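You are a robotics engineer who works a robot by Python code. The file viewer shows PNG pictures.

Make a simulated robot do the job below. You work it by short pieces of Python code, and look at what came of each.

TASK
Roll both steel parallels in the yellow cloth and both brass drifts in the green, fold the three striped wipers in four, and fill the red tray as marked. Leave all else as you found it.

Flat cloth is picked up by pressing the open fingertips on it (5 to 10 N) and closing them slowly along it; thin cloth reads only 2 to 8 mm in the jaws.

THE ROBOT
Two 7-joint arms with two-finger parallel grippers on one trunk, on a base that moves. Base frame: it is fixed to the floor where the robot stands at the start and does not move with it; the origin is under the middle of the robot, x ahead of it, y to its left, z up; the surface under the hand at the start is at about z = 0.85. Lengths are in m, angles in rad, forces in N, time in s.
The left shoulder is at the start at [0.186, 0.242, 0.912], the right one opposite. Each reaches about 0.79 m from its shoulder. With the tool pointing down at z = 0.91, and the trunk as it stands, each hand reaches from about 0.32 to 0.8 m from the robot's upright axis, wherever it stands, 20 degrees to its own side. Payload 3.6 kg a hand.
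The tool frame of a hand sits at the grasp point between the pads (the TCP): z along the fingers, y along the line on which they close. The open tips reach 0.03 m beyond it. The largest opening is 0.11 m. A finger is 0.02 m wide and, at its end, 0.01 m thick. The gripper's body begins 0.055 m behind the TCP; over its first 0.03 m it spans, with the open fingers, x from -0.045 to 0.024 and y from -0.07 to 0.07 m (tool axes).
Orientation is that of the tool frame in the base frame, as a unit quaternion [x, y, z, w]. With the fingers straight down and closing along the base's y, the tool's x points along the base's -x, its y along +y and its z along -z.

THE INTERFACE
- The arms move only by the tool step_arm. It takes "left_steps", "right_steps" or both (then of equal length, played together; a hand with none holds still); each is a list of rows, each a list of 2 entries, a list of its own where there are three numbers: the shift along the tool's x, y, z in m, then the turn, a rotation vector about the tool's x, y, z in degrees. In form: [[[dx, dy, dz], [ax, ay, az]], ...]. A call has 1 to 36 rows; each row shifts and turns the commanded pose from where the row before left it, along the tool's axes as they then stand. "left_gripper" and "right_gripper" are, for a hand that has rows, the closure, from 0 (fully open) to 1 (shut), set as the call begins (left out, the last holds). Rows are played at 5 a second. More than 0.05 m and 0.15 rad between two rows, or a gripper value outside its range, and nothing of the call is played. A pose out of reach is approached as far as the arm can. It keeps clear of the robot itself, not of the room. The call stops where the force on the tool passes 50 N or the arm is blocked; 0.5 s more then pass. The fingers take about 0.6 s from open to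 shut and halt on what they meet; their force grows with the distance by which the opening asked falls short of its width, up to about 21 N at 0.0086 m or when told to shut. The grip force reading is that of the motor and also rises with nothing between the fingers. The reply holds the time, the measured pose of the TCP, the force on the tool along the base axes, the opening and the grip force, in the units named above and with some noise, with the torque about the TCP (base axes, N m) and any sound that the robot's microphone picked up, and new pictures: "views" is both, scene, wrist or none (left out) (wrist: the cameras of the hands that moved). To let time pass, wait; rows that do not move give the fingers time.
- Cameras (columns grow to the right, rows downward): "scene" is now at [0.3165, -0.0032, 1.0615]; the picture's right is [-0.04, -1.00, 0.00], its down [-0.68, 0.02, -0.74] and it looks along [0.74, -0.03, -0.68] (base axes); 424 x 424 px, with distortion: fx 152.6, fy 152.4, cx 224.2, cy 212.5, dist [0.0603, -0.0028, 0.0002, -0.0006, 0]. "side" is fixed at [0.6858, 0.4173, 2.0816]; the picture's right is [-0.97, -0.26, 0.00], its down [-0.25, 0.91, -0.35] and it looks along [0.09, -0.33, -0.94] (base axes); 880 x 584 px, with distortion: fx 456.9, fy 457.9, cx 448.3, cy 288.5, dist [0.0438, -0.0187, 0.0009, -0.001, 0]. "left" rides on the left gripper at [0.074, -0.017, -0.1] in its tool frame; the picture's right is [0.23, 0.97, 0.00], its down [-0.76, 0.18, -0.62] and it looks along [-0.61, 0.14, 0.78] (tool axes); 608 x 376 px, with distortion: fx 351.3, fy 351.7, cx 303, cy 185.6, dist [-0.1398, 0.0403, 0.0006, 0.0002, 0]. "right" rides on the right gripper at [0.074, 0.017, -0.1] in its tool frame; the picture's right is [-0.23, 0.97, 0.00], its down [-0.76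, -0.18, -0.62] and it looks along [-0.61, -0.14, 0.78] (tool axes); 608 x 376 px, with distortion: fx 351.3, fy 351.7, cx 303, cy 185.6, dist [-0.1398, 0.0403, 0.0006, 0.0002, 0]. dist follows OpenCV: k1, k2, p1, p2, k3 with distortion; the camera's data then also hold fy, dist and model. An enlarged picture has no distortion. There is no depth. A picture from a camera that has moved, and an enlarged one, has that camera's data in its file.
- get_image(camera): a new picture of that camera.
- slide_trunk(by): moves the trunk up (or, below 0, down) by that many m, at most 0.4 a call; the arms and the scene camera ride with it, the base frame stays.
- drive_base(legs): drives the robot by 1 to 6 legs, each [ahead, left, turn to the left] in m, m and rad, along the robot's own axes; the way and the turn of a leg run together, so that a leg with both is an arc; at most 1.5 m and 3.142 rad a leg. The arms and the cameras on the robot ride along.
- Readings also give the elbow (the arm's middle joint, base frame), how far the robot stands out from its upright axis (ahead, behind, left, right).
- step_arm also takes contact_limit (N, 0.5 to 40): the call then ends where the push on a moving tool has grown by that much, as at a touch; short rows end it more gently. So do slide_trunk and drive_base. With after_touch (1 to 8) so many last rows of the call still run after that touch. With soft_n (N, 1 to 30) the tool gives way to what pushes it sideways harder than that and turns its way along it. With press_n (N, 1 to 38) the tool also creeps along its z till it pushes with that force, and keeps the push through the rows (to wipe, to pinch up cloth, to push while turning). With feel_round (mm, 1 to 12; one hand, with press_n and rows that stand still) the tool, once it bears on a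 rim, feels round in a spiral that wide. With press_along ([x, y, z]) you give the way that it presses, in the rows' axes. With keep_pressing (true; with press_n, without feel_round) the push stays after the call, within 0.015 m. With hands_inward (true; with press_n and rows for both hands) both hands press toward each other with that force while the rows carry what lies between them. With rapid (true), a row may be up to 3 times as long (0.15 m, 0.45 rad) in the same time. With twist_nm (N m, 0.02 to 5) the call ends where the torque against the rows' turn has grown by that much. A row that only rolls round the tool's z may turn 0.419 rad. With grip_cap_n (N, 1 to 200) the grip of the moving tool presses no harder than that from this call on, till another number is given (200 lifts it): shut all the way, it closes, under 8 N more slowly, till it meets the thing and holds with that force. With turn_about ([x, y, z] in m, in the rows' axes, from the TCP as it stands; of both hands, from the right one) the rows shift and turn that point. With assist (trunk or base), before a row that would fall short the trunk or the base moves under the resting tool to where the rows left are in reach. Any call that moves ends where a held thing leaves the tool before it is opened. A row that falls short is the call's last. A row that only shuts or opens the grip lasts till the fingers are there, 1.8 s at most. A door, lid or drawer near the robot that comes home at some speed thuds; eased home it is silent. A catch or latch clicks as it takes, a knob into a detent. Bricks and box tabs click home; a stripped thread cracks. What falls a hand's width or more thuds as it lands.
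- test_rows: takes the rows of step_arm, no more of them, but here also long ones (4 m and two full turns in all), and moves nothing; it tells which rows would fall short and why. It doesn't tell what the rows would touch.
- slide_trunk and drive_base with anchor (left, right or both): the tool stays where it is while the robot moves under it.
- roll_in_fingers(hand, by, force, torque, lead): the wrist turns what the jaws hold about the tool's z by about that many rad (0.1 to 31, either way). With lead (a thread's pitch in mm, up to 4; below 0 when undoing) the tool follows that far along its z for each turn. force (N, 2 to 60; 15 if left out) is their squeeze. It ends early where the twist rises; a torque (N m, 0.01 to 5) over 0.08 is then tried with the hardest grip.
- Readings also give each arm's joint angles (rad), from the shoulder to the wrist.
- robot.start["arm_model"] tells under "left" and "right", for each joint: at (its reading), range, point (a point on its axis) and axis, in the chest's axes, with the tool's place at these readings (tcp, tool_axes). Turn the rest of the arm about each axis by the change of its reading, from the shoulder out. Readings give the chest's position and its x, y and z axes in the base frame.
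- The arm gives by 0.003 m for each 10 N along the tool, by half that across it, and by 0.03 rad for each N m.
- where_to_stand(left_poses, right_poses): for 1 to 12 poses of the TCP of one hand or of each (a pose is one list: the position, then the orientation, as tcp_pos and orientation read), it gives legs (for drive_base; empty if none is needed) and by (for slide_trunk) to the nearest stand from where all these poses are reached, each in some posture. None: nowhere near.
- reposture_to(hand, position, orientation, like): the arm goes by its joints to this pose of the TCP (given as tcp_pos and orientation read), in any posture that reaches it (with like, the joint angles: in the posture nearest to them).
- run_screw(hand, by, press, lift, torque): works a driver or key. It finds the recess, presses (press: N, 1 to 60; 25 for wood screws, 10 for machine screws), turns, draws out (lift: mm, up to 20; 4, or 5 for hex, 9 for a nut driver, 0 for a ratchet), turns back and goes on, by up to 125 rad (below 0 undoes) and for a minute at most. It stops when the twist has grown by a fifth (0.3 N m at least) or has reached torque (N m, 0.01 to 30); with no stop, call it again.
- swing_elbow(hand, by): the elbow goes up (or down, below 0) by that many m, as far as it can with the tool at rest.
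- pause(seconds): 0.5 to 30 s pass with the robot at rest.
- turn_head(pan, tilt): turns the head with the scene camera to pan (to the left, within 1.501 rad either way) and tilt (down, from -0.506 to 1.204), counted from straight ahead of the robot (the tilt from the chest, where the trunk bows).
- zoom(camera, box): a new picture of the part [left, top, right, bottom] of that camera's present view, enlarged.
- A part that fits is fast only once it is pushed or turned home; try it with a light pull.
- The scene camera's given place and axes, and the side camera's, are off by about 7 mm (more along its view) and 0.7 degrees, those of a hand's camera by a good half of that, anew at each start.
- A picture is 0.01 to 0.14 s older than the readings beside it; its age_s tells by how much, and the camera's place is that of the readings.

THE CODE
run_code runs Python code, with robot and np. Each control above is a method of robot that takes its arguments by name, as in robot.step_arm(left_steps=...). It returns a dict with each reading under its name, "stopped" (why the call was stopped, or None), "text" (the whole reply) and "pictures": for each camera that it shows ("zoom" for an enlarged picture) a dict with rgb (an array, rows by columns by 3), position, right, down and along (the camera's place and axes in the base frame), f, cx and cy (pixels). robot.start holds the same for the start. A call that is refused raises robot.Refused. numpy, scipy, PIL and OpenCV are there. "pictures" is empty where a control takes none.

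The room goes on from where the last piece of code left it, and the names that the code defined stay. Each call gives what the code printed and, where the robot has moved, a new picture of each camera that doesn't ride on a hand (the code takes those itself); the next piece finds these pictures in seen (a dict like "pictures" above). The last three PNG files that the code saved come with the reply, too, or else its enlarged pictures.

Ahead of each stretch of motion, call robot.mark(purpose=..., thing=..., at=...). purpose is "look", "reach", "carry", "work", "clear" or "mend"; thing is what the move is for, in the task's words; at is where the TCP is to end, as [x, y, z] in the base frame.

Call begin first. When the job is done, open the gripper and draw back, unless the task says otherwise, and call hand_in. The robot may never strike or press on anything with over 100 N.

Request:
begin()

```text
The code runs in /workdir/runs/start0.
t: 0.0
left_tcp_pos: [0.3184, 0.1461, 1.1027]
left_orientation: [-0.001, 1.0, -0.004, 0.003]
left_force: [0.0, 0.0, 0.0]
left_torque: [0.0, 0.0, 0.0]
left_opening: 0.11
left_finger_force: 0.0
left_joint angles: [2.96, 0.574, -1.134, 1.826, -1.688, 2.798, -2.63]
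left_elbow: [0.347, 0.3889, 1.1371]
right_tcp_pos: [0.4019, -0.173, 1.0125]
right_orientation: [-0.003, 1.0, -0.003, -0.003]
right_force: [0.0, 0.0, 0.0]
right_torque: [0.0, 0.0, 0.0]
right_opening: 0.11
right_finger_force: 0.1
right_joint angles: [2.765, 0.742, -1.3, 2.021, -1.719, 2.527, -2.628]
right_elbow: [0.3699, -0.4322, 1.08]
trunk travel left (down, up): [-0.035, 0.728]
robot x, y, heading: [-0.001, -0.0006, 0.002]
stands out: [0.46, 0.27, 0.46, 0.5]
chest position: [0.1691, 0.0, 0.9214]
chest axes: [[0.8834, 0.0, -0.4686], [0.0, 1.0, 0.0], [0.4686, 0.0, 0.8834]]
head pan, tilt: [-0.035, 0.74]
at 0 s; pictures: scene, side
```

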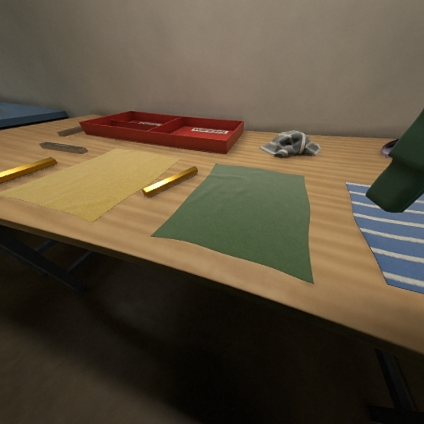

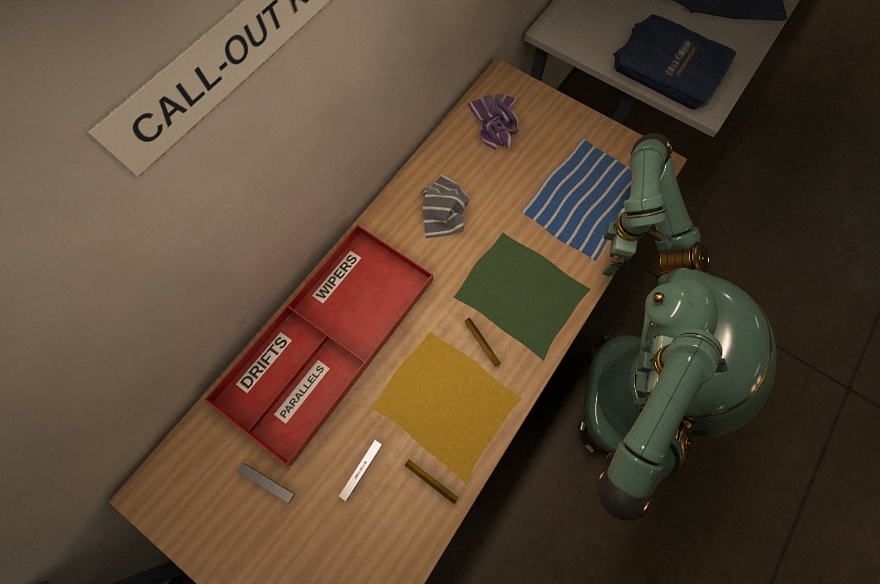

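```python
import numpy as np, cv2, json
from PIL import Image
print(robot.start.keys())
print(robot.start['text'][:3000])
for k,v in robot.start['pictures'].items():
    print(k, {a:(b if a!='rgb' else b.shape) for a,b in v.items()})
print(robot.start['arm_model'])
z=robot.zoom(camera='side',box=[400,50,700,300])
print({a:(b if a!='rgb' else b.shape) for a,b in z['pictures']['zoom'].items()})
Image.fromarray(z['pictures']['zoom']['rgb']).save('z1.png')
z=robot.zoom(camera='side',box=[190,210,480,480])
Image.fromarray(z['pictures']['zoom']['rgb']).save('z2.png')
z=robot.zoom(camera='side',box=[220,300,560,540])
Image.fromarray(z['pictures']['zoom']['rgb']).save('z3.png')
```

```text
dict_keys(['stopped', 'text', 't', 'left_tcp_pos', 'left_orientation', 'left_force', 'left_torque', 'left_opening', 'left_finger_force', 'left_joint angles', 'left_elbow', 'right_tcp_pos', 'right_orientation', 'right_force', 'right_torque', 'right_opening', 'right_finger_force', 'right_joint angles', 'right_elbow', 'trunk travel left (down, up)', 'robot x, y, heading', 'stands out', 'chest position', 'chest axes', 'head pan, tilt', 'pictures', 'arm_model'])
t: 0.0
left_tcp_pos: [0.3184, 0.1461, 1.1027]
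left_orientation: [-0.001, 1.0, -0.004, 0.003]
left_force: [0.0, 0.0, 0.0]
left_torque: [0.0, 0.0, 0.0]
left_opening: 0.11
left_finger_force: 0.0
left_joint angles: [2.96, 0.574, -1.134, 1.826, -1.688, 2.798, -2.63]
left_elbow: [0.347, 0.3889, 1.1371]
right_tcp_pos: [0.4019, -0.173, 1.0125]
right_orientation: [-0.003, 1.0, -0.003, -0.003]
right_force: [0.0, 0.0, 0.0]
right_torque: [0.0, 0.0, 0.0]
right_opening: 0.11
right_finger_force: 0.1
right_joint angles: [2.765, 0.742, -1.3, 2.021, -1.719, 2.527, -2.628]
right_elbow: [0.3699, -0.4322, 1.08]
trunk travel left (down, up): [-0.035, 0.728]
robot x, y, heading: [-0.001, -0.0006, 0.002]
stands out: [0.46, 0.27, 0.46, 0.5]
chest position: [0.1691, 0.0, 0.9214]
chest axes: [[0.8834, 0.0, -0.4686], [0.0, 1.0, 0.0], [0.4686, 0.0, 0.8834]]
head pan, tilt: [-0.035, 0.74]
scene {'position': array([ 0.3165, -0.0032,  1.0615]), 'right': array([-0.0355, -0.9994,  0.    ]), 'down': array([-0.675 ,  0.0239, -0.7375]), 'along': array([ 0.737 , -0.0262, -0.6754]), 'f': 152.6, 'cx': 224.2, 'cy': 212.5, 'fy': 152.4, 'dist': array([ 0.0603, -0.0028,  0.0002, -0.0006,  0.    ]), 'model': 'radial', 'age_s': 0.036, 'rgb': (424, 424, 3)}
right {'position': array([ 0.3282, -0.1566,  1.1129]), 'right': array([ 0.2215,  0.9751, -0.0094]), 'down': array([ 0.7655, -0.1679,  0.6211]), 'along': array([ 0.604 , -0.1448, -0.7837]), 'f': 351.3, 'cx': 303.0, 'cy': 185.6, 'fy': 351.7, 'dist': array([-0.1398,  0.0403,  0.0006,  0.0002,  0.    ]), 'model': 'radial', 'age_s': 0.019, 'rgb': (376, 608, 3)}
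left {'position': array([0.2451, 0.1309, 1.203 ]), 'right': array([-0.2297,  0.9732, -0.0093]), 'down': array([0.7578, 0.1849, 0.6256]), 'along': array([ 0.6106,  0.1367, -0.7801]), 'f': 351.3, 'cx': 303.0, 'cy': 185.6, 'fy': 351.7, 'dist': array([-0.1398,  0.0403,  0.0006,  0.0002,  0.    ]), 'model': 'radial', 'age_s': 0.042, 'rgb': (376, 608, 3)}
side {'position': array([0.6858, 0.4173, 2.0816]), 'right': array([-0.9652, -0.2616,  0.    ]), 'down': array([-0.2454,  0.9053, -0.3466]), 'along': array([ 0.0907, -0.3345, -0.938 ]), 'f': 456.9, 'cx': 448.3, 'cy': 288.5, 'fy': 457.9, 'dist': array([ 0.0438, -0.0187,  0.0009, -0.001 ,  0.    ]), 'model': 'radial', 'age_s': 0.077, 'rgb': (584, 880, 3)}
{'left': {'at': [2.96078, 0.57491, -1.13394, 1.82614, -1.68808, 2.79829, -2.63073], 'range': [[-1.15192, 2.96706], [-0.40143, 2.56563], [-2.56563, 2.56563], [0.03491, 2.51327], [-2.86234, 2.86234], [-2.86234, 2.86234], [-3.00197, 3.00197]], 'point': [[0.0192, 0.1737, 0.0], [0.0192, 0.2417, 0.0], [0.0333, 0.2926, 0.0773], [0.0566, 0.3892, 0.274], [0.0256, 0.3185, 0.3322], [-0.0439, 0.1475, 0.3975], [-0.0179, 0.1471, 0.3491]], 'axis': [[0.0, -1.0, 0.0], [-0.9838, 0.0, 0.1791], [-0.1503, -0.5437, -0.8257], [0.9327, -0.355, 0.064], [0.3553, 0.8732, -0.3337], [0.137, 0.7599, 0.6354], [-0.4736, 0.0071, 0.8807]], 'slides': [False, False, False, False, False, False, False], 'tcp': [0.046, 0.1461, 0.2302], 'tool_axes': [[-0.8808, -0.0024, -0.4736], [0.0012, 1.0, -0.0074], [0.4736, -0.0071, -0.8807]]}, 'right': {'at': [2.76513, 0.74159, -1.2994, 2.02109, -1.7188, 2.52706, -2.62812], 'range': [[-1.15192, 2.96706], [-0.40143, 2.56563], [-2.56563, 2.56563], [0.03491, 2.51327], [-2.86234, 2.86234], [-2.86234, 2.86234], [-3.00197, 3.00197]], 'point': [[0.0192, -0.1737, 0.0], [0.0192, -0.2417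, 0.0], [0.0445, -0.3049, 0.0642], [0.1033, -0.4317, 0.2346], [0.0986, -0.3544, 0.2924], [0.0736, -0.1716, 0.358], [0.0992, -0.172, 0.3093]], 'axis': [[0.0, -1.0, 0.0], [0.9303, 0.0, -0.3669], [0.2705, -0.6755, 0.686], [-0.9627, -0.1976, 0.185], [-0.1273, 0.9336, 0.335], [-0.1454, 0.7482, -0.6473], [0.4648, -0.0072, -0.8854]], 'slides': [False, False, False, False, False, False, False], 'tcp': [0.1619, -0.1729, 0.1898], 'tool_axes': [[-0.8854, -0.0056, -0.4647], [-0.0016, 1.0, -0.009], [0.4648, -0.0072, -0.8854]]}}
{'position': array([0.6858, 0.4173, 2.0816]), 'right': array([-0.9652, -0.2616,  0.    ]), 'down': array([-0.2454,  0.9053, -0.3466]), 'along': array([ 0.0907, -0.3345, -0.938 ]), 'f': 1072.4, 'cx': 204.0, 'cy': 553.2, 'age_s': 0.077, 'rgb': (580, 880, 3)}
at 0 s; pictures: z1.png, z2.png, z3.png
```

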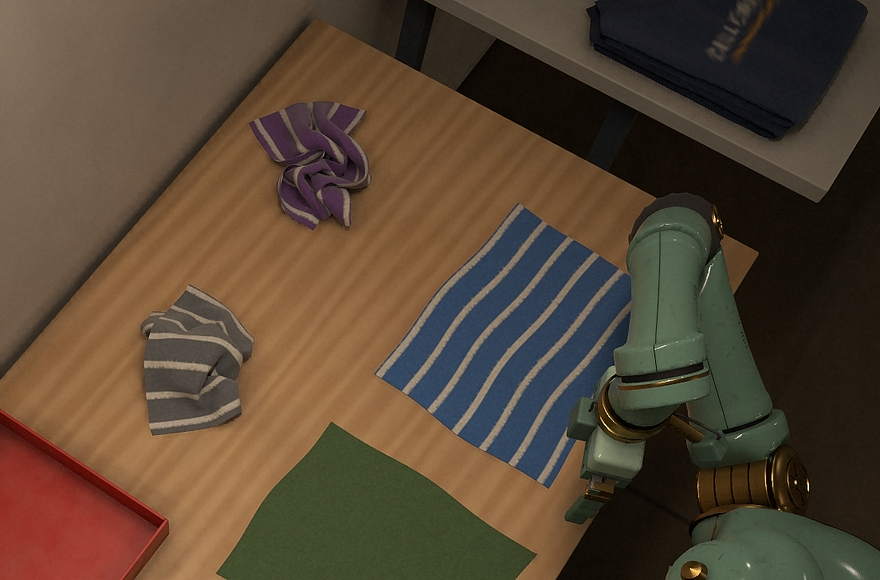

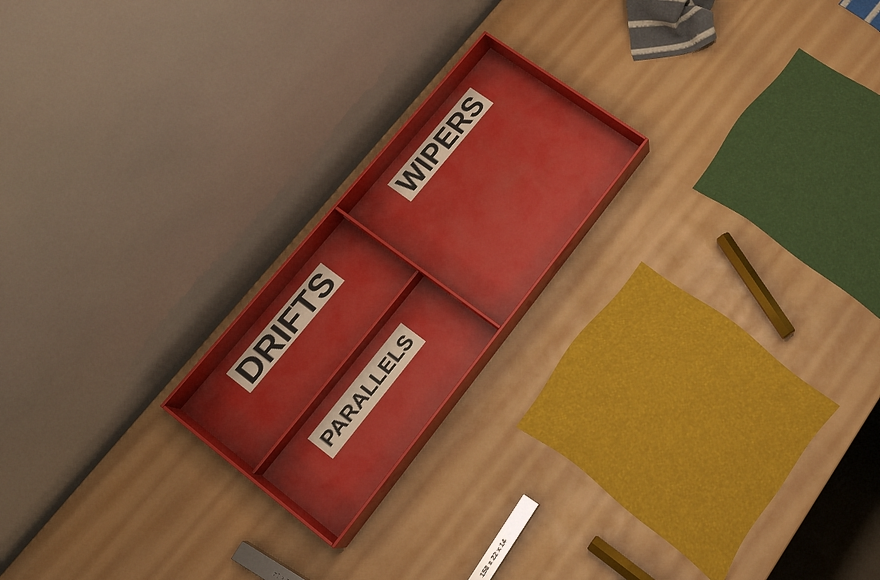

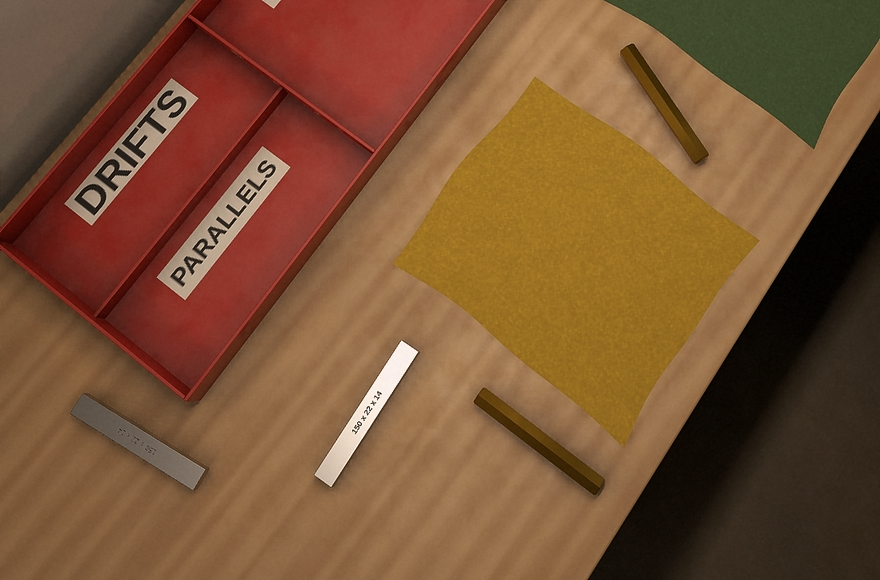

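```python
import numpy as np, cv2, json, time
from PIL import Image, ImageDraw
from scipy.spatial.transform import Rotation as Rot
np.set_printoptions(precision=4,suppress=True)
def camR(c): return np.array([c['right'],c['down'],c['along']],float)
def camK(c): return np.array([[c['f'],0,c['cx']],[0,c.get('fy',c['f']),c['cy']],[0,0,1.]])
def camD(c): return np.array(c.get('dist',np.zeros(5)),float)
def proj(c,P):
    P=np.atleast_2d(np.array(P,float)); X=(P-np.array(c['position']))@camR(c).T
    x=X[:,0]/X[:,2]; y=X[:,1]/X[:,2]; k1,k2,p1,p2,k3=camD(c)
    r2=x*x+y*y; g=1+k1*r2+k2*r2**2+k3*r2**3
    xd=x*g+2*p1*x*y+p2*(r2+2*x*x); yd=y*g+p1*(r2+2*y*y)+2*p2*x*y
    K=camK(c); uv=np.stack([xd*K[0,0]+K[0,2],yd*K[1,1]+K[1,2]],1)
    uv[(X[:,2]<=0.01)|(r2>5)]=-1e4
    return uv
def ray(c,uv):
    uv=np.atleast_2d(np.array(uv,float))
    n=cv2.undistortPointsIter(uv.reshape(-1,1,2),camK(c),camD(c),None,None,(3,100,1e-9)).reshape(-1,2)
    d=np.c_[n,np.ones(len(n))]@camR(c)
    return d/np.linalg.norm(d,axis=1,keepdims=True)
def hit(c,uv,z):
    d=ray(c,uv); p=np.array(c['position']); t=(z-p[2])/d[:,2]
    return p+d*t[:,None]
def tri(cs,uvs):
    A=np.zeros((3,3));b=np.zeros(3)
    for c,uv in zip(cs,uvs):
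        d=ray(c,uv)[0];M=np.eye(3)-np.outer(d,d);A+=M;b+=M@np.array(c['position'])
    P=np.linalg.solve(A,b)
    return P,[float(np.linalg.norm(proj(c,P)[0]-uv)) for c,uv in zip(cs,uvs)]
S0=robot.start['pictures']
side=S0['side'];sc=S0['scene']
for nm,a,b in [('green near left',(544,359),(151,236)),('green near right',(591,288),(314,284)),('green far right',(503,233),(304,176)),('green far left',(454,297),(216,164)),('yellow near right',(521,397),(92,222)),('yellow far right',(431,331),(180,158)),('blue far left',(523,213),(346,183)),('blue near left',(597,260),(388,285))]:
    print(nm,tri([side,sc],[np.array(a),np.array(b)]), hit(side,a,.85),hit(sc,b,.85))
print('table corners',hit(side,[(497,59),(687,159),(110,500),(425,583),(183,583)],.85))
for n in ['left','right']:
    Image.fromarray(S0[n]['rgb']).save(n+'.png')
z=robot.zoom(camera='scene',box=[0,80,424,340])
Image.fromarray(z['pictures']['zoom']['rgb']).save('z1.png')
```

```text
green near left (array([0.4965, 0.1122, 0.8502]), [2.8080940204891274, 4.74090135971916]) [[0.5011 0.1064 0.85  ]] [[0.4914 0.1175 0.85  ]]
green near right (array([ 0.4078, -0.1353,  0.8361]), [0.45714571774497664, 1.0394891572545337]) [[ 0.4106 -0.1305  0.85  ]] [[ 0.4022 -0.1258  0.85  ]]
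green far right (array([ 0.6927, -0.2375,  0.8465]), [0.20362595187046076, 0.2320513400120709]) [[ 0.6926 -0.2362  0.85  ]] [[ 0.6863 -0.233   0.85  ]]
green far left (array([0.7818, 0.0023, 0.8473]), [1.5322355896244215, 1.3670598718743694]) [[ 0.7824 -0.0013  0.85  ]] [[0.7721 0.0062 0.85  ]]
yellow near right (array([0.5346, 0.2269, 0.8515]), [3.222406615266412, 5.668387793390547]) [[0.5405 0.2213 0.85  ]] [[0.53   0.2338 0.85  ]]
yellow far right (array([0.8159, 0.1183, 0.8536]), [2.1204428804569164, 1.784125710246771]) [[0.8184 0.1118 0.85  ]] [[0.8189 0.1248 0.85  ]]
blue far left (array([ 0.6484, -0.3205,  0.8479]), [0.21910697302698207, 0.3849045130318828]) [[ 0.6488 -0.3185  0.85  ]] [[ 0.6454 -0.3184  0.85  ]]
blue near left (array([ 0.4049, -0.2273,  0.8405]), [0.1937417056148676, 0.6886833396144512]) [[ 0.4075 -0.2218  0.85  ]] [[ 0.4009 -0.2183  0.85  ]]
table corners [[ 0.8634 -0.8889  0.85  ]
 [ 0.1886 -0.6418  0.85  ]
 [ 1.4482  0.7124  0.85  ]
 [ 0.6682  0.6848  0.85  ]
 [ 1.201   0.8241  0.85  ]]
at 0 s; pictures: left.png, right.png, z1.png
```

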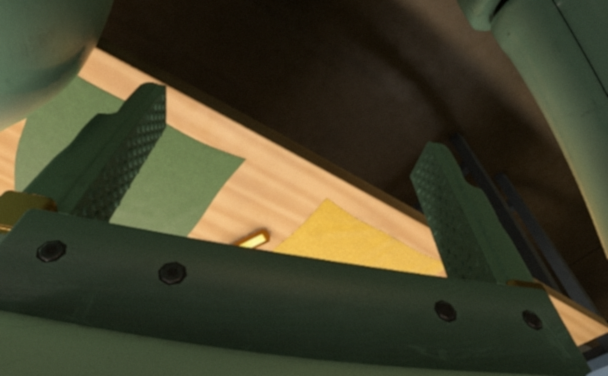

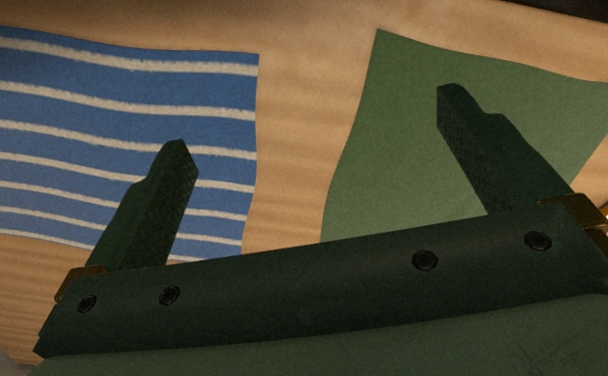

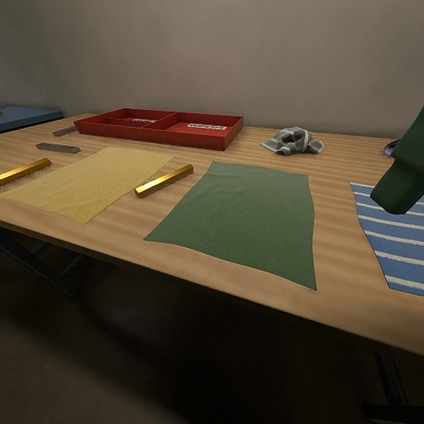

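```python
TH=np.radians(-19.9)
U=np.array([np.cos(TH),np.sin(TH),0]);V=np.array([-np.sin(TH),np.cos(TH),0]);Z=np.array([0,0,1.])
TB=np.array([U,V,Z]).T
def W(u,v=None,z=None):
    if v is None: return np.array(u,float)@TB.T
    return TB@np.array([u,v,z])
def T(p): return np.array(p,float)@TB
def ortho(c,u0,u1,v0,v1,z=.85,s=1000,grid=.05,name=None,gain=1.0):
    # picture: up=+u, left=+v
    H=int((u1-u0)*s);Wd=int((v1-v0)*s)
    uu=u1-(np.arange(H)+.5)/s; vv=v1-(np.arange(Wd)+.5)/s
    g=np.stack([np.repeat(uu,Wd),np.tile(vv,H),np.full(H*Wd,z)],1)
    uv=proj(c,W(g)).astype(np.float32).reshape(H,Wd,2)
    im=cv2.remap(c['rgb'],uv[...,0],uv[...,1],cv2.INTER_CUBIC)
    im=np.clip(im.astype(float)*gain,0,255).astype(np.uint8)
    raw=im.copy()
    if grid:
        ov=im.copy()
        for k in range(int(np.ceil(u0/grid)),int(np.floor(u1/grid))+1):
            y=int((u1-k*grid)*s);cv2.line(ov,(0,y),(Wd,y),(255,255,255),1)
        for k in range(int(np.ceil(v0/grid)),int(np.floor(v1/grid))+1):
            x=int((v1-k*grid)*s);cv2.line(ov,(x,0),(x,H),(255,255,255),1)
        im=cv2.addWeighted(ov,.22,im,.78,0)
        for k in range(int(np.ceil(u0/grid)),int(np.floor(u1/grid))+1):
            y=int((u1-k*grid)*s);cv2.putText(im,'%.2f'%(k*grid),(2,y-2),0,.38,(0,255,255),1)
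        for k in range(int(np.ceil(v0/grid)),int(np.floor(v1/grid))+1):
            x=int((v1-k*grid)*s);cv2.putText(im,'%.2f'%(k*grid),(x+2,11),0,.36,(0,255,255),1)
    if name: Image.fromarray(im).save(name)
    return im if name else raw
def sidezoom(u0,u1,v0,v1,z=.85,cam='side',ref=None):
    c=ref or side
    uv=proj(c,W(np.array([[u0,v0,z],[u0,v1,z],[u1,v0,z],[u1,v1,z]])))
    h,w=c['rgb'].shape[:2]
    b=[max(0,uv[:,0].min()-4),max(0,uv[:,1].min()-4),min(w,uv[:,0].max()+4),min(h,uv[:,1].max()+4)]
    return robot.zoom(camera=cam,box=[int(x) for x in b])['pictures']['zoom']
def omap(u0,u1,v0,v1,name='o.png',z=.85,s=None,gain=1.3,grid=.05):
    s=s or int(min(1000/(v1-v0),900/(u1-u0)))
    c=sidezoom(u0,u1,v0,v1,z)
    ortho(c,u0,u1,v0,v1,z,s,grid,name,gain);return c
ortho(side,.3,1.2,-.65,1.2,s=800,name='all.png',grid=.1,gain=1.3)
c1=omap(.38,1.13,.2,1.05,'o1.png')
c2=omap(.38,1.13,-.56,.3,'o2.png')
```

```text
at 0 s; pictures: all.png, o1.png, o2.png
```

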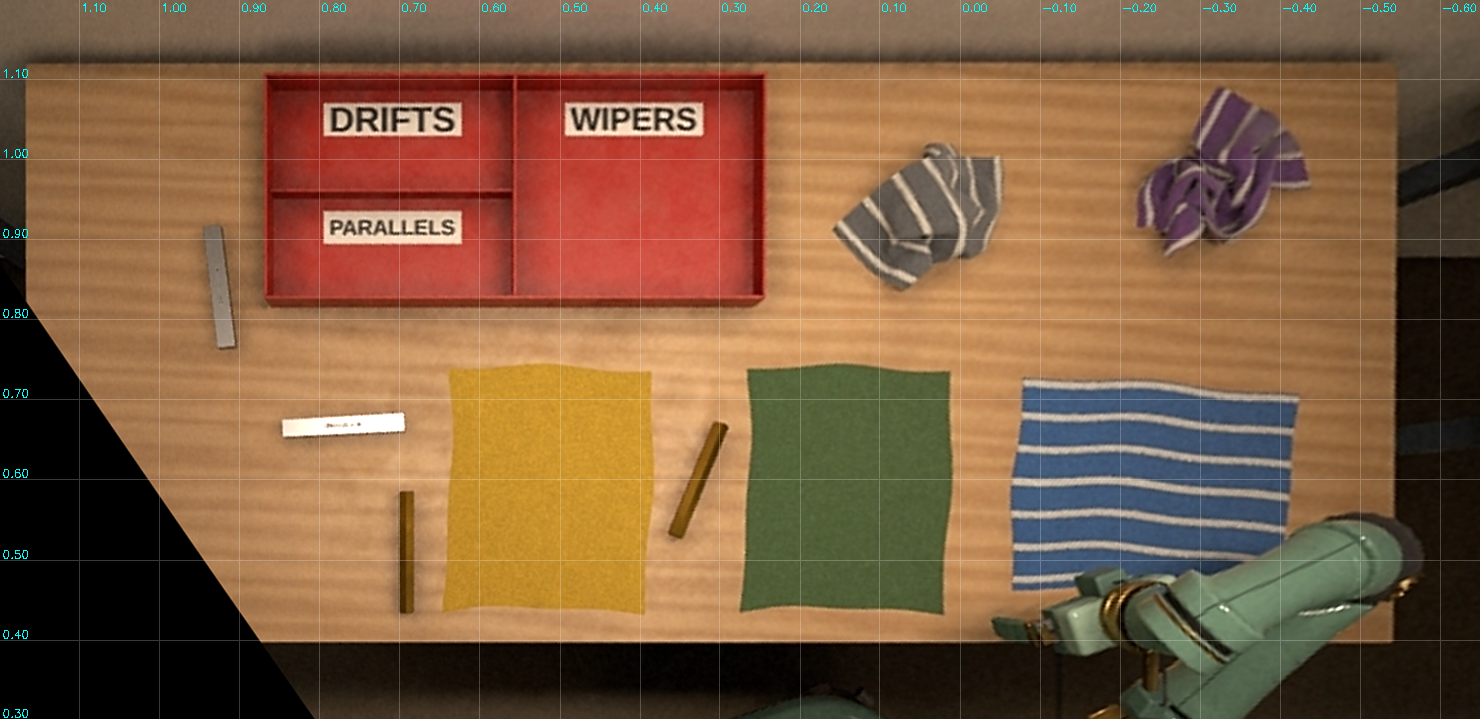

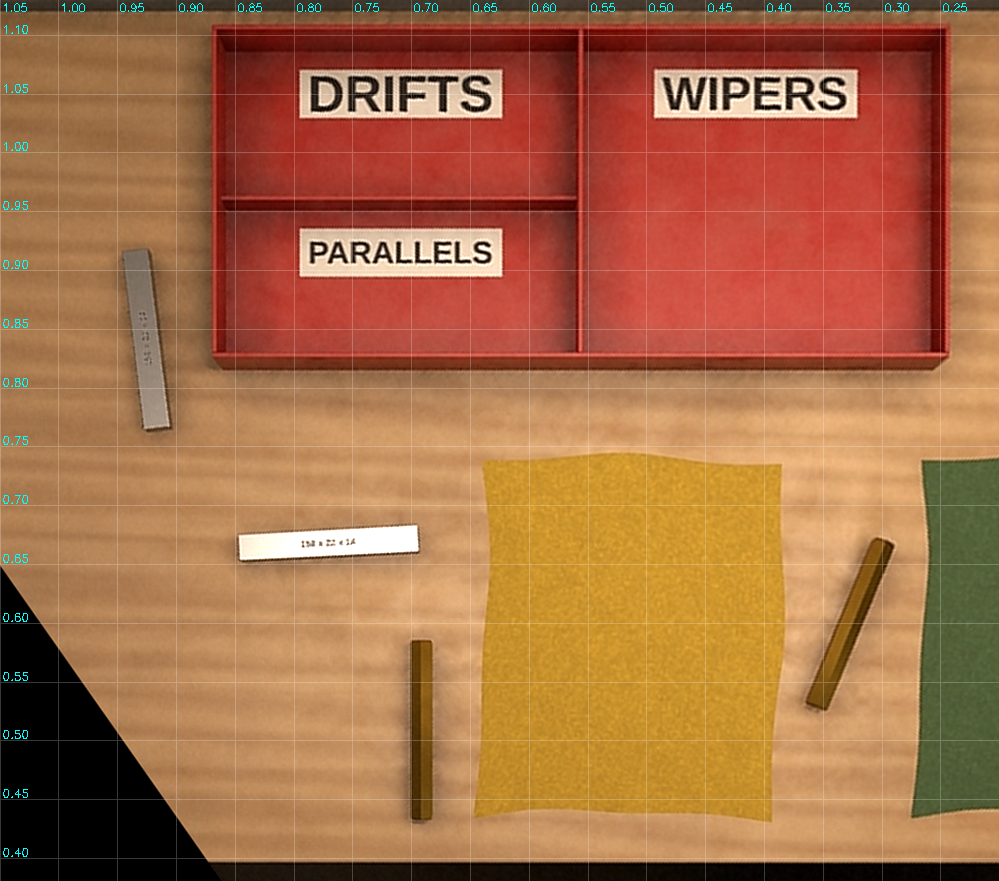

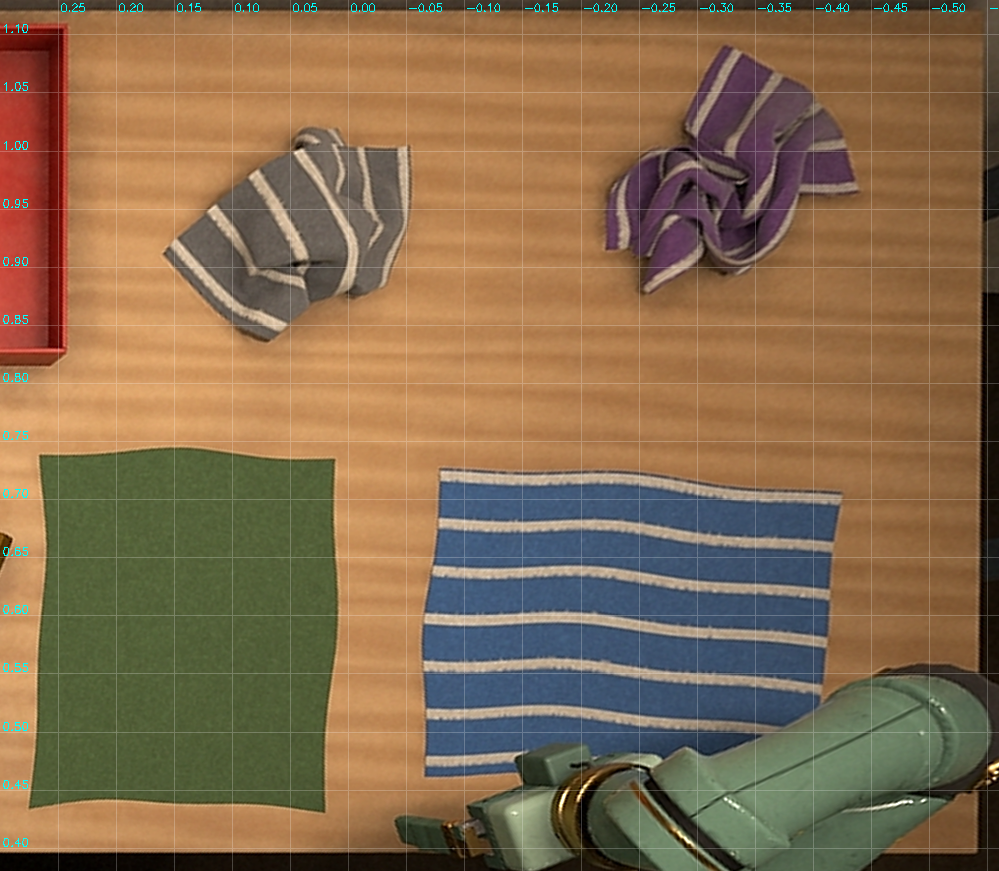

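```python
z=robot.zoom(camera='side',box=[520,120,860,560]);Image.fromarray(np.clip(z['pictures']['zoom']['rgb']*1.6,0,255).astype(np.uint8)).save('z1.png')
im=robot.get_image(camera='scene')['pictures']['scene']['rgb']
Image.fromarray((255*(im/255.)**.5).astype(np.uint8)).resize((848,848)).save('z2.png')
def Rdown(yaw=0,tx=0,ty=0):
    # tool down; yaw (deg, about up, in table axes; 0 = closing along v, camera toward robot); tx,ty: leans about table u, v
    R0=np.diag([-1.,1,-1])
    return TB@Rot.from_rotvec(np.radians([tx,ty,0])).as_matrix()@Rot.from_euler('z',yaw,degrees=True).as_matrix()@R0
def pose(p,R): return [float(x) for x in W(p)]+[float(x) for x in Rot.from_matrix(R).as_quat()]
for L,Rr in [([pose([.84,.925,.88],Rdown(90)),pose([.668,.77,.88],Rdown(90)),pose([.45,.62,.88],Rdown(90))],[pose([.45,.42,.88],Rdown(-90))]),
             ([pose([1.02,.71,.89],Rdown(90))],None),([pose([1.02,.71,.89],Rdown(-90))],None)]:
    kw=dict(left_poses=L)
    if Rr: kw['right_poses']=Rr
    r=robot.where_to_stand(**kw);print(r['text'])
z=robot.zoom(camera='side',box=[325,430,400,510]);Image.fromarray(z['pictures']['zoom']['rgb']).save('z3.png')
```

```text
legs: [[0.375, 0.675, 0.0], [0.0, 0.0, -1.047]]
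by: 0.1
legs: [[0.45, 0.45, 0.0], [0.0, 0.0, -1.571]]
by: 0.3
legs: [[0.45, 0.45, 0.0], [0.0, 0.0, -1.571]]
by: 0.3
at 0 s; pictures: scene, side, z1.png, z2.png, z3.png
```

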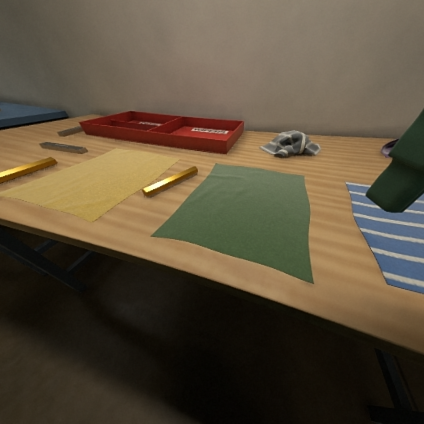

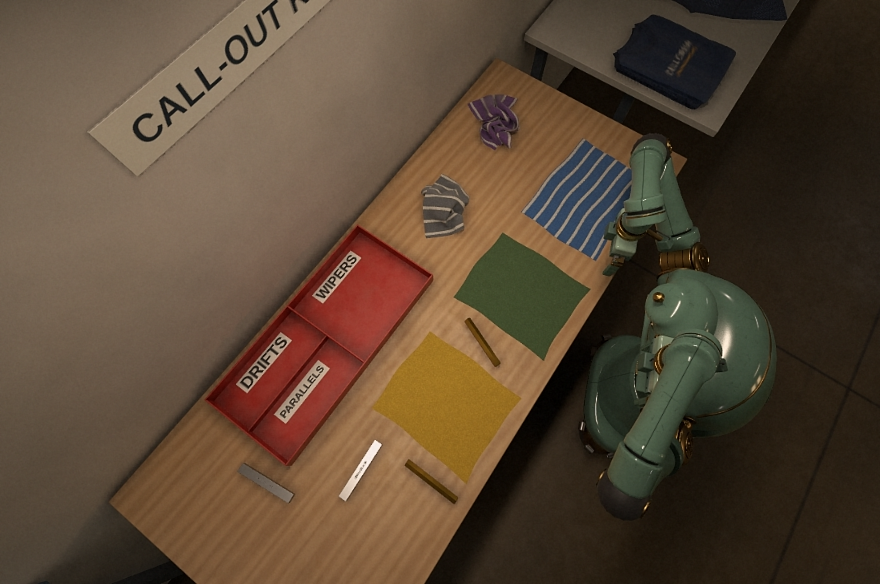

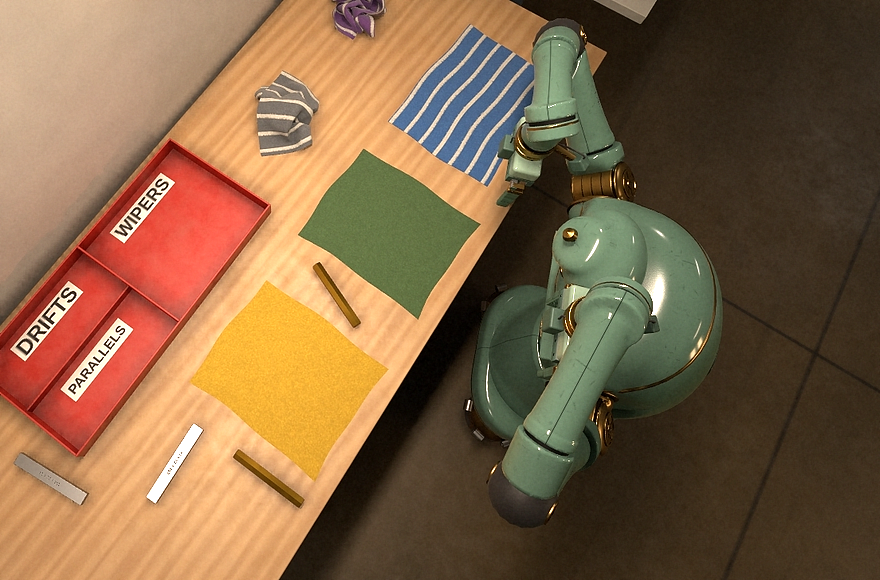

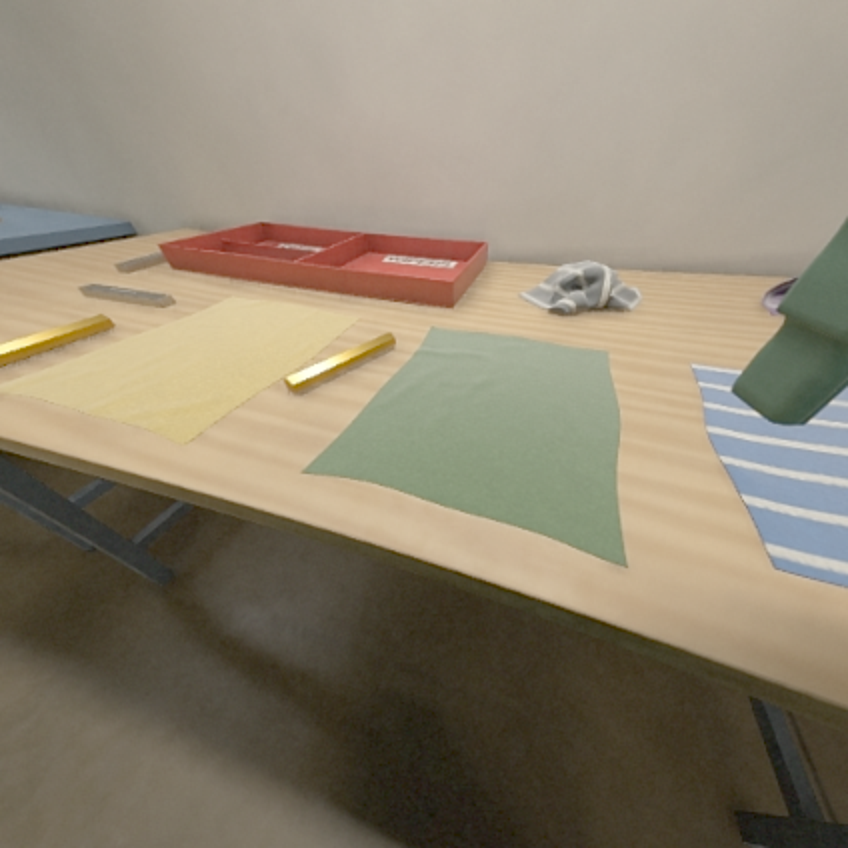

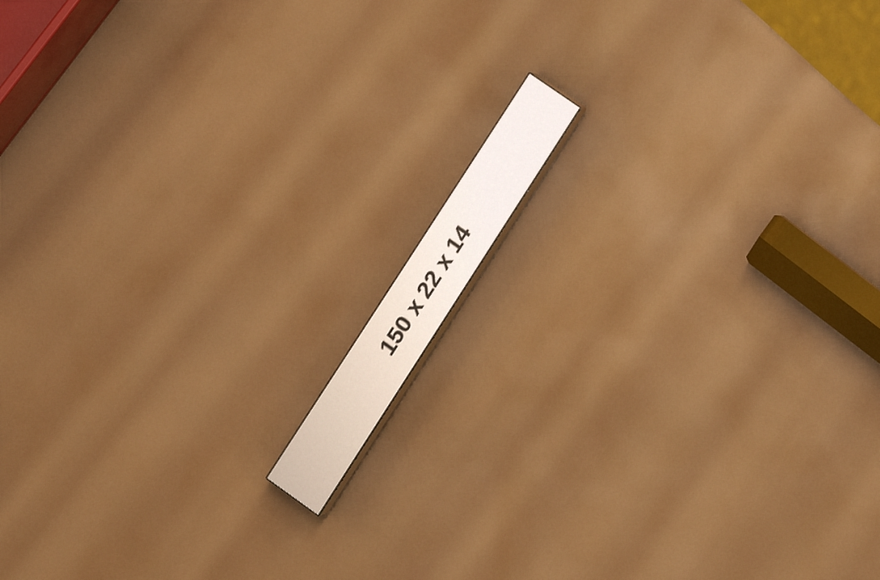

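```python
from scipy.optimize import least_squares
from scipy.spatial.transform import Slerp
AM=robot.start['arm_model']
ST=dict(robot.start)
LOG=[]
def upd(r):
    for k,v in r.items():
        if k not in('pictures',): ST[k]=v
    LOG.append({k:v for k,v in r.items() if k!='pictures'})
    return r
def rodr(a,t):
    K=np.array([[0,-a[2],a[1]],[a[2],0,-a[0]],[-a[1],a[0],0]]);return np.eye(3)+np.sin(t)*K+(1-np.cos(t))*K@K
AMn={h:dict(at=np.array(AM[h]['at']),rng=np.array(AM[h]['range']),pt=np.array(AM[h]['point']),ax=np.array(AM[h]['axis'])/np.linalg.norm(AM[h]['axis'],axis=1,keepdims=True),tcp=np.array(AM[h]['tcp']),R=Rot.from_matrix(np.array(AM[h]['tool_axes']).T).as_matrix()) for h in AM}
def fk(h,q,full=False):
    m=AMn[h];R=np.eye(3);t=np.zeros(3);P=[];A=[]
    for i in range(7):
        P.append(R@m['pt'][i]+t);A.append(R@m['ax'][i])
        Ri=rodr(m['ax'][i],q[i]-m['at'][i]);ti=m['pt'][i]-Ri@m['pt'][i]
        t=R@ti+t;R=R@Ri
    p=R@m['tcp']+t;Ro=R@m['R']
    return (p,Ro,np.array(P),np.array(A)) if full else (p,Ro)
def chest():
    return np.array(ST['chest position']),np.array(ST['chest axes']).T
def ik(h,p,R,q0,ch=None,it=80):
    cp,cR=ch or chest(); pc=cR.T@(np.array(p)-cp);Rc=cR.T@R;q=np.array(q0,float);m=AMn[h];lo,hi=m['rng'][:,0]+.02,m['rng'][:,1]-.02
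    for k in range(it):
        pp,RR,P,A=fk(h,q,True)
        e=np.r_[pc-pp,.25*Rot.from_matrix(Rc@RR.T).as_rotvec()]
        if np.linalg.norm(e)<2e-4:break
        J=np.r_[np.cross(A,pp-P).T,.25*A.T]
        w=np.ones(7)
        for _ in range(2):
            Jw=J*w;dq=w*(Jw.T@np.linalg.solve(Jw@Jw.T+3e-4*np.eye(6),e))
            bad=((q>=hi)&(dq>0))|((q<=lo)&(dq<0))
            if not bad.any():break
            w[bad]=0
        q=np.clip(q+dq*min(1,.3/(np.abs(dq).max()+1e-9)),lo,hi)
    return q,np.linalg.norm(e)
cp,cR=chest()
for h in ['left','right']:
    p,R,P,A=fk(h,ST[h+'_joint angles'],True);print(cR@p+cp,ST[h+'_tcp_pos']);print(P@cR.T+cp)
    p,R,P,A=fk(h,np.zeros(7),True);print('zero',p,R,P,A)
def cur(h): return np.array(ST[h+'_tcp_pos'],float),Rot.from_quat(ST[h+'_orientation']).as_matrix()
r=robot.test_rows(right_steps=[[[-.45,0,0.12],[0,0,0]]]);print(r)
```

```text
[0.3178 0.1459 1.1031] [0.3184, 0.1461, 1.1027]
[[0.1861 0.1737 0.9124]
 [0.1861 0.2417 0.9124]
 [0.2348 0.2925 0.9741]
 [0.3478 0.3889 1.1369]
 [0.3477 0.3182 1.2028]
 [0.3169 0.1472 1.293 ]
 [0.3171 0.1468 1.238 ]]
zero [ 0.0198  0.2418 -0.79  ] [[-1.      0.      0.0008]
 [ 0.      1.     -0.0001]
 [-0.0008 -0.0001 -1.    ]] [[ 0.0192  0.1737  0.    ]
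 [ 0.0192  0.2417  0.    ]
 [ 0.0192  0.2417 -0.0936]
 [ 0.0485  0.2416 -0.312 ]
 [ 0.0194  0.2417 -0.4042]
 [ 0.0197  0.2418 -0.6   ]
 [ 0.0197  0.2418 -0.655 ]] [[ 0.     -1.      0.    ]
 [ 1.      0.      0.0007]
 [-0.0008  0.0001  1.    ]
 [-0.0001 -1.      0.    ]
 [-0.0008  0.      1.    ]
 [-0.0005 -0.8659  0.5002]
 [-0.0008  0.0001  1.    ]]
[ 0.4012 -0.173   1.0131] [0.4019, -0.173, 1.0125]
[[ 0.1861 -0.1737  0.9124]
 [ 0.1861 -0.2417  0.9124]
 [ 0.2385 -0.3049  0.9572]
 [ 0.3703 -0.4318  1.0802]
 [ 0.3933 -0.3545  1.1334]
 [ 0.4021 -0.1717  1.2031]
 [ 0.4019 -0.1721  1.148 ]]
zero [ 0.0198 -0.2416 -0.7899] [[-1.      0.0001  0.0009]
 [ 0.0001  1.     -0.0001]
 [-0.0009 -0.0001 -1.    ]] [[ 0.0192 -0.1737  0.    ]
 [ 0.0192 -0.2417  0.    ]
 [ 0.0193 -0.2417 -0.0936]
 [ 0.0487 -0.2417 -0.312 ]
 [ 0.0196 -0.2416 -0.4041]
 [ 0.0197 -0.2416 -0.6   ]
 [ 0.0197 -0.2416 -0.655 ]] [[ 0.     -1.      0.    ]
 [-1.      0.     -0.0008]
 [ 0.0009 -0.     -1.    ]
 [ 0.     -1.      0.    ]
 [ 0.0009 -0.0001 -1.    ]
 [ 0.0004 -0.866  -0.5001]
 [ 0.0009 -0.0001 -1.    ]]
{'stopped': None, 'text': 'right hand would fall short: row 1 (row 1: joint 7 at its end (1 is at the shoulder); short by 0.244 m and 0.0 rad; no clear posture reaches the last pose from here; it does with the base 0.2 m ahead and 0.0 to the left; with assist the robot looks for a place from which the rows are in reach)', 'right hand would fall short': 'row 1 (row 1: joint 7 at its end (1 is at the shoulder); short by 0.244 m and 0.0 rad; no clear posture reaches the last pose from here; it does with the base 0.2 m ahead and 0.0 to the left; with assist the robot looks for a place from which the rows are in reach)', 'pictures': {}}
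at 0 s; pictures: scene, side
```

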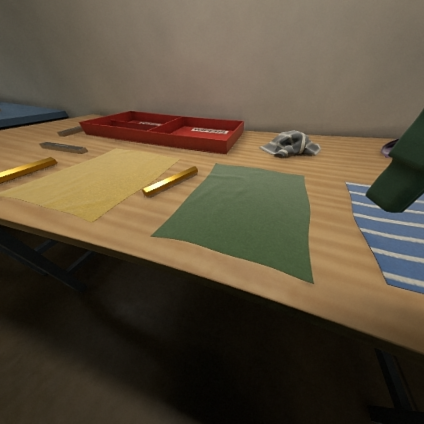

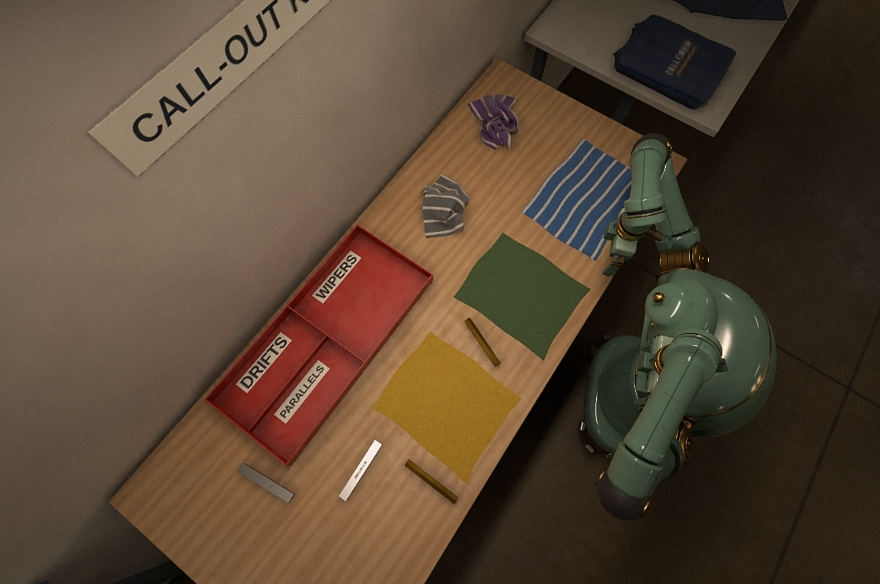

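```python
def mark(p,thing,at): robot.mark(purpose=p,thing=thing,at=[float(x) for x in W(at)])
p,_=cur('left')
robot.mark(purpose='reach',thing='steel parallels',at=[float(p[0]),float(p[1]),float(p[2]+.3)])
r=upd(robot.slide_trunk(by=0.3));print(r['text'])
```

```text
t: 4.3
left_tcp_pos: [0.3184, 0.1461, 1.4018]
left_orientation: [-0.001, 1.0, -0.002, 0.003]
left_force: [0.2, -0.2, 0.1]
left_torque: [0.03, 0.03, 0.01]
left_opening: 0.11
left_finger_force: 0.1
left_joint angles: [2.737, 0.55, -1.677, 1.595, -1.66, 2.552, -2.974]
left_elbow: [0.2059, 0.3798, 1.4611]
right_tcp_pos: [0.4019, -0.1729, 1.3117]
right_orientation: [-0.004, 1.0, -0.003, -0.001]
right_force: [0.0, 0.1, 0.0]
right_torque: [-0.02, 0.01, -0.01]
right_opening: 0.11
right_finger_force: 0.1
right_joint angles: [2.501, 0.628, -1.735, 1.667, -1.735, 2.313, -2.925]
right_elbow: [0.2508, -0.4019, 1.4121]
trunk travel left (down, up): [-0.335, 0.428]
robot x, y, heading: [-0.001, -0.0006, 0.002]
stands out: [0.46, 0.27, 0.45, 0.47]
chest position: [0.043, -0.0001, 1.2214]
chest axes: [[0.993, 0.0, -0.1184], [0.0, 1.0, 0.0], [0.1184, 0.0, 0.993]]
head pan, tilt: [-0.035, 0.74]
at 4 s; pictures: scene, side
```

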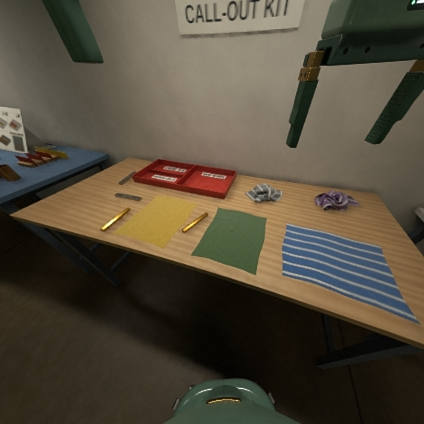

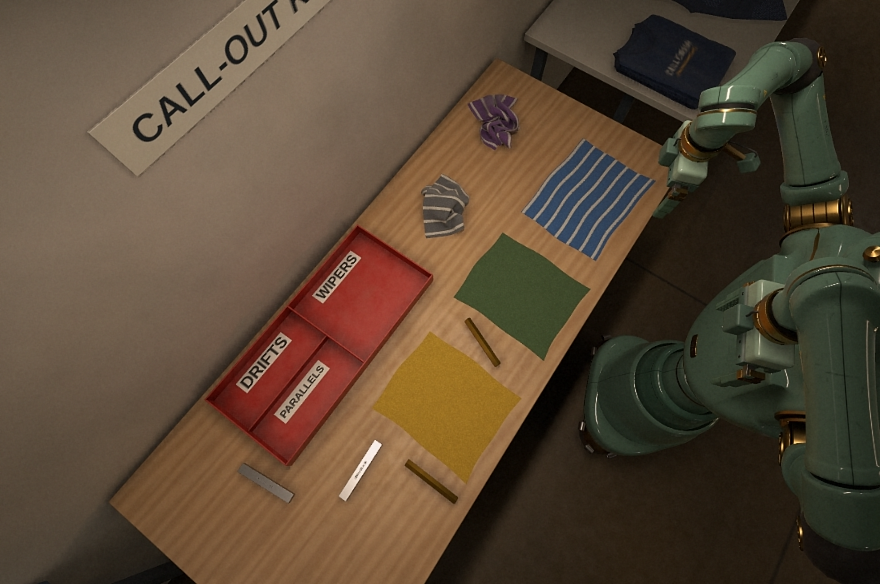

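```python
z=robot.zoom(camera='side',box=[570,240,880,480]);cz=z['pictures']['zoom']
im=(255*(cz['rgb']/255.)**.65).astype(np.uint8).copy()
for zz,col in[(.85,(255,0,0)),(1.0,(255,255,0)),(.6,(0,255,255))]:
    for x in [-.1,0,.1,.15,.2]:
        a=proj(cz,[[x,-.15,zz],[x,.15,zz],[x,0,zz]]).astype(int)
        cv2.line(im,tuple(a[0]),tuple(a[1]),col,1);cv2.circle(im,tuple(a[2]),3,col,-1);cv2.putText(im,str(x),tuple(a[1]),0,.4,col,1)
Image.fromarray(im).save('z1.png')
z=robot.zoom(camera='scene',box=[0,90,120,210]);Image.fromarray(z['pictures']['zoom']['rgb']).save('z2.png')
for uu in [.8,.9,1.0,1.05,1.1,1.2,1.3]:
    r=robot.where_to_stand(left_poses=[pose([uu,.4,.89],Rdown(90))]);print(uu,r['text'].replace('\n',' '), T(r['legs'][0][:2]+[0]) if r.get('legs') else None)
for uu in [.7,.75,.8,.85,.9,.95,1.0]:
    r=robot.where_to_stand(left_poses=[pose([uu,.4,.89],Rdown(90))],right_poses=[pose([uu,0.1,.89],Rdown(-90))]);print(uu,r['text'].replace('\n',' '), T(r['legs'][0][:2]+[0]) if r.get('legs') else None)
```

```text
0.8 legs: [[0.3, -0.075, 0.0], [0.0, 0.0, -0.262]] by: 0.0 [0.3076 0.0316 0.    ]
0.9 legs: [[0.3, 0.0, 0.0], [0.0, 0.0, -1.047]] by: 0.0 [0.2821 0.1021 0.    ]
1.0 legs: [[0.375, 0.225, 0.0], [0.0, 0.0, -1.571]] by: 0.0 [0.276  0.3392 0.    ]
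1.05 legs: [[0.375, 0.225, 0.0], [0.0, 0.0, -1.571]] by: 0.0 [0.276  0.3392 0.    ]
1.1 legs: None by: None None
1.2 legs: None by: None None
1.3 legs: None by: None None
0.7 legs: [[0.3, 0.0, 0.0]] by: 0.0 [0.2821 0.1021 0.    ]
0.75 legs: [[0.3, 0.0, 0.0], [0.0, 0.0, -0.262]] by: 0.0 [0.2821 0.1021 0.    ]
0.8 legs: [[0.375, 0.15, 0.0], [0.0, 0.0, -0.262]] by: 0.0 [0.3016 0.2687 0.    ]
0.85 legs: [[0.375, 0.15, 0.0], [0.0, 0.0, -0.262]] by: 0.0 [0.3016 0.2687 0.    ]
0.9 legs: None by: None None
0.95 legs: None by: None None
1.0 legs: None by: None None
at 4 s; pictures: scene, side, z1.png, z2.png
```

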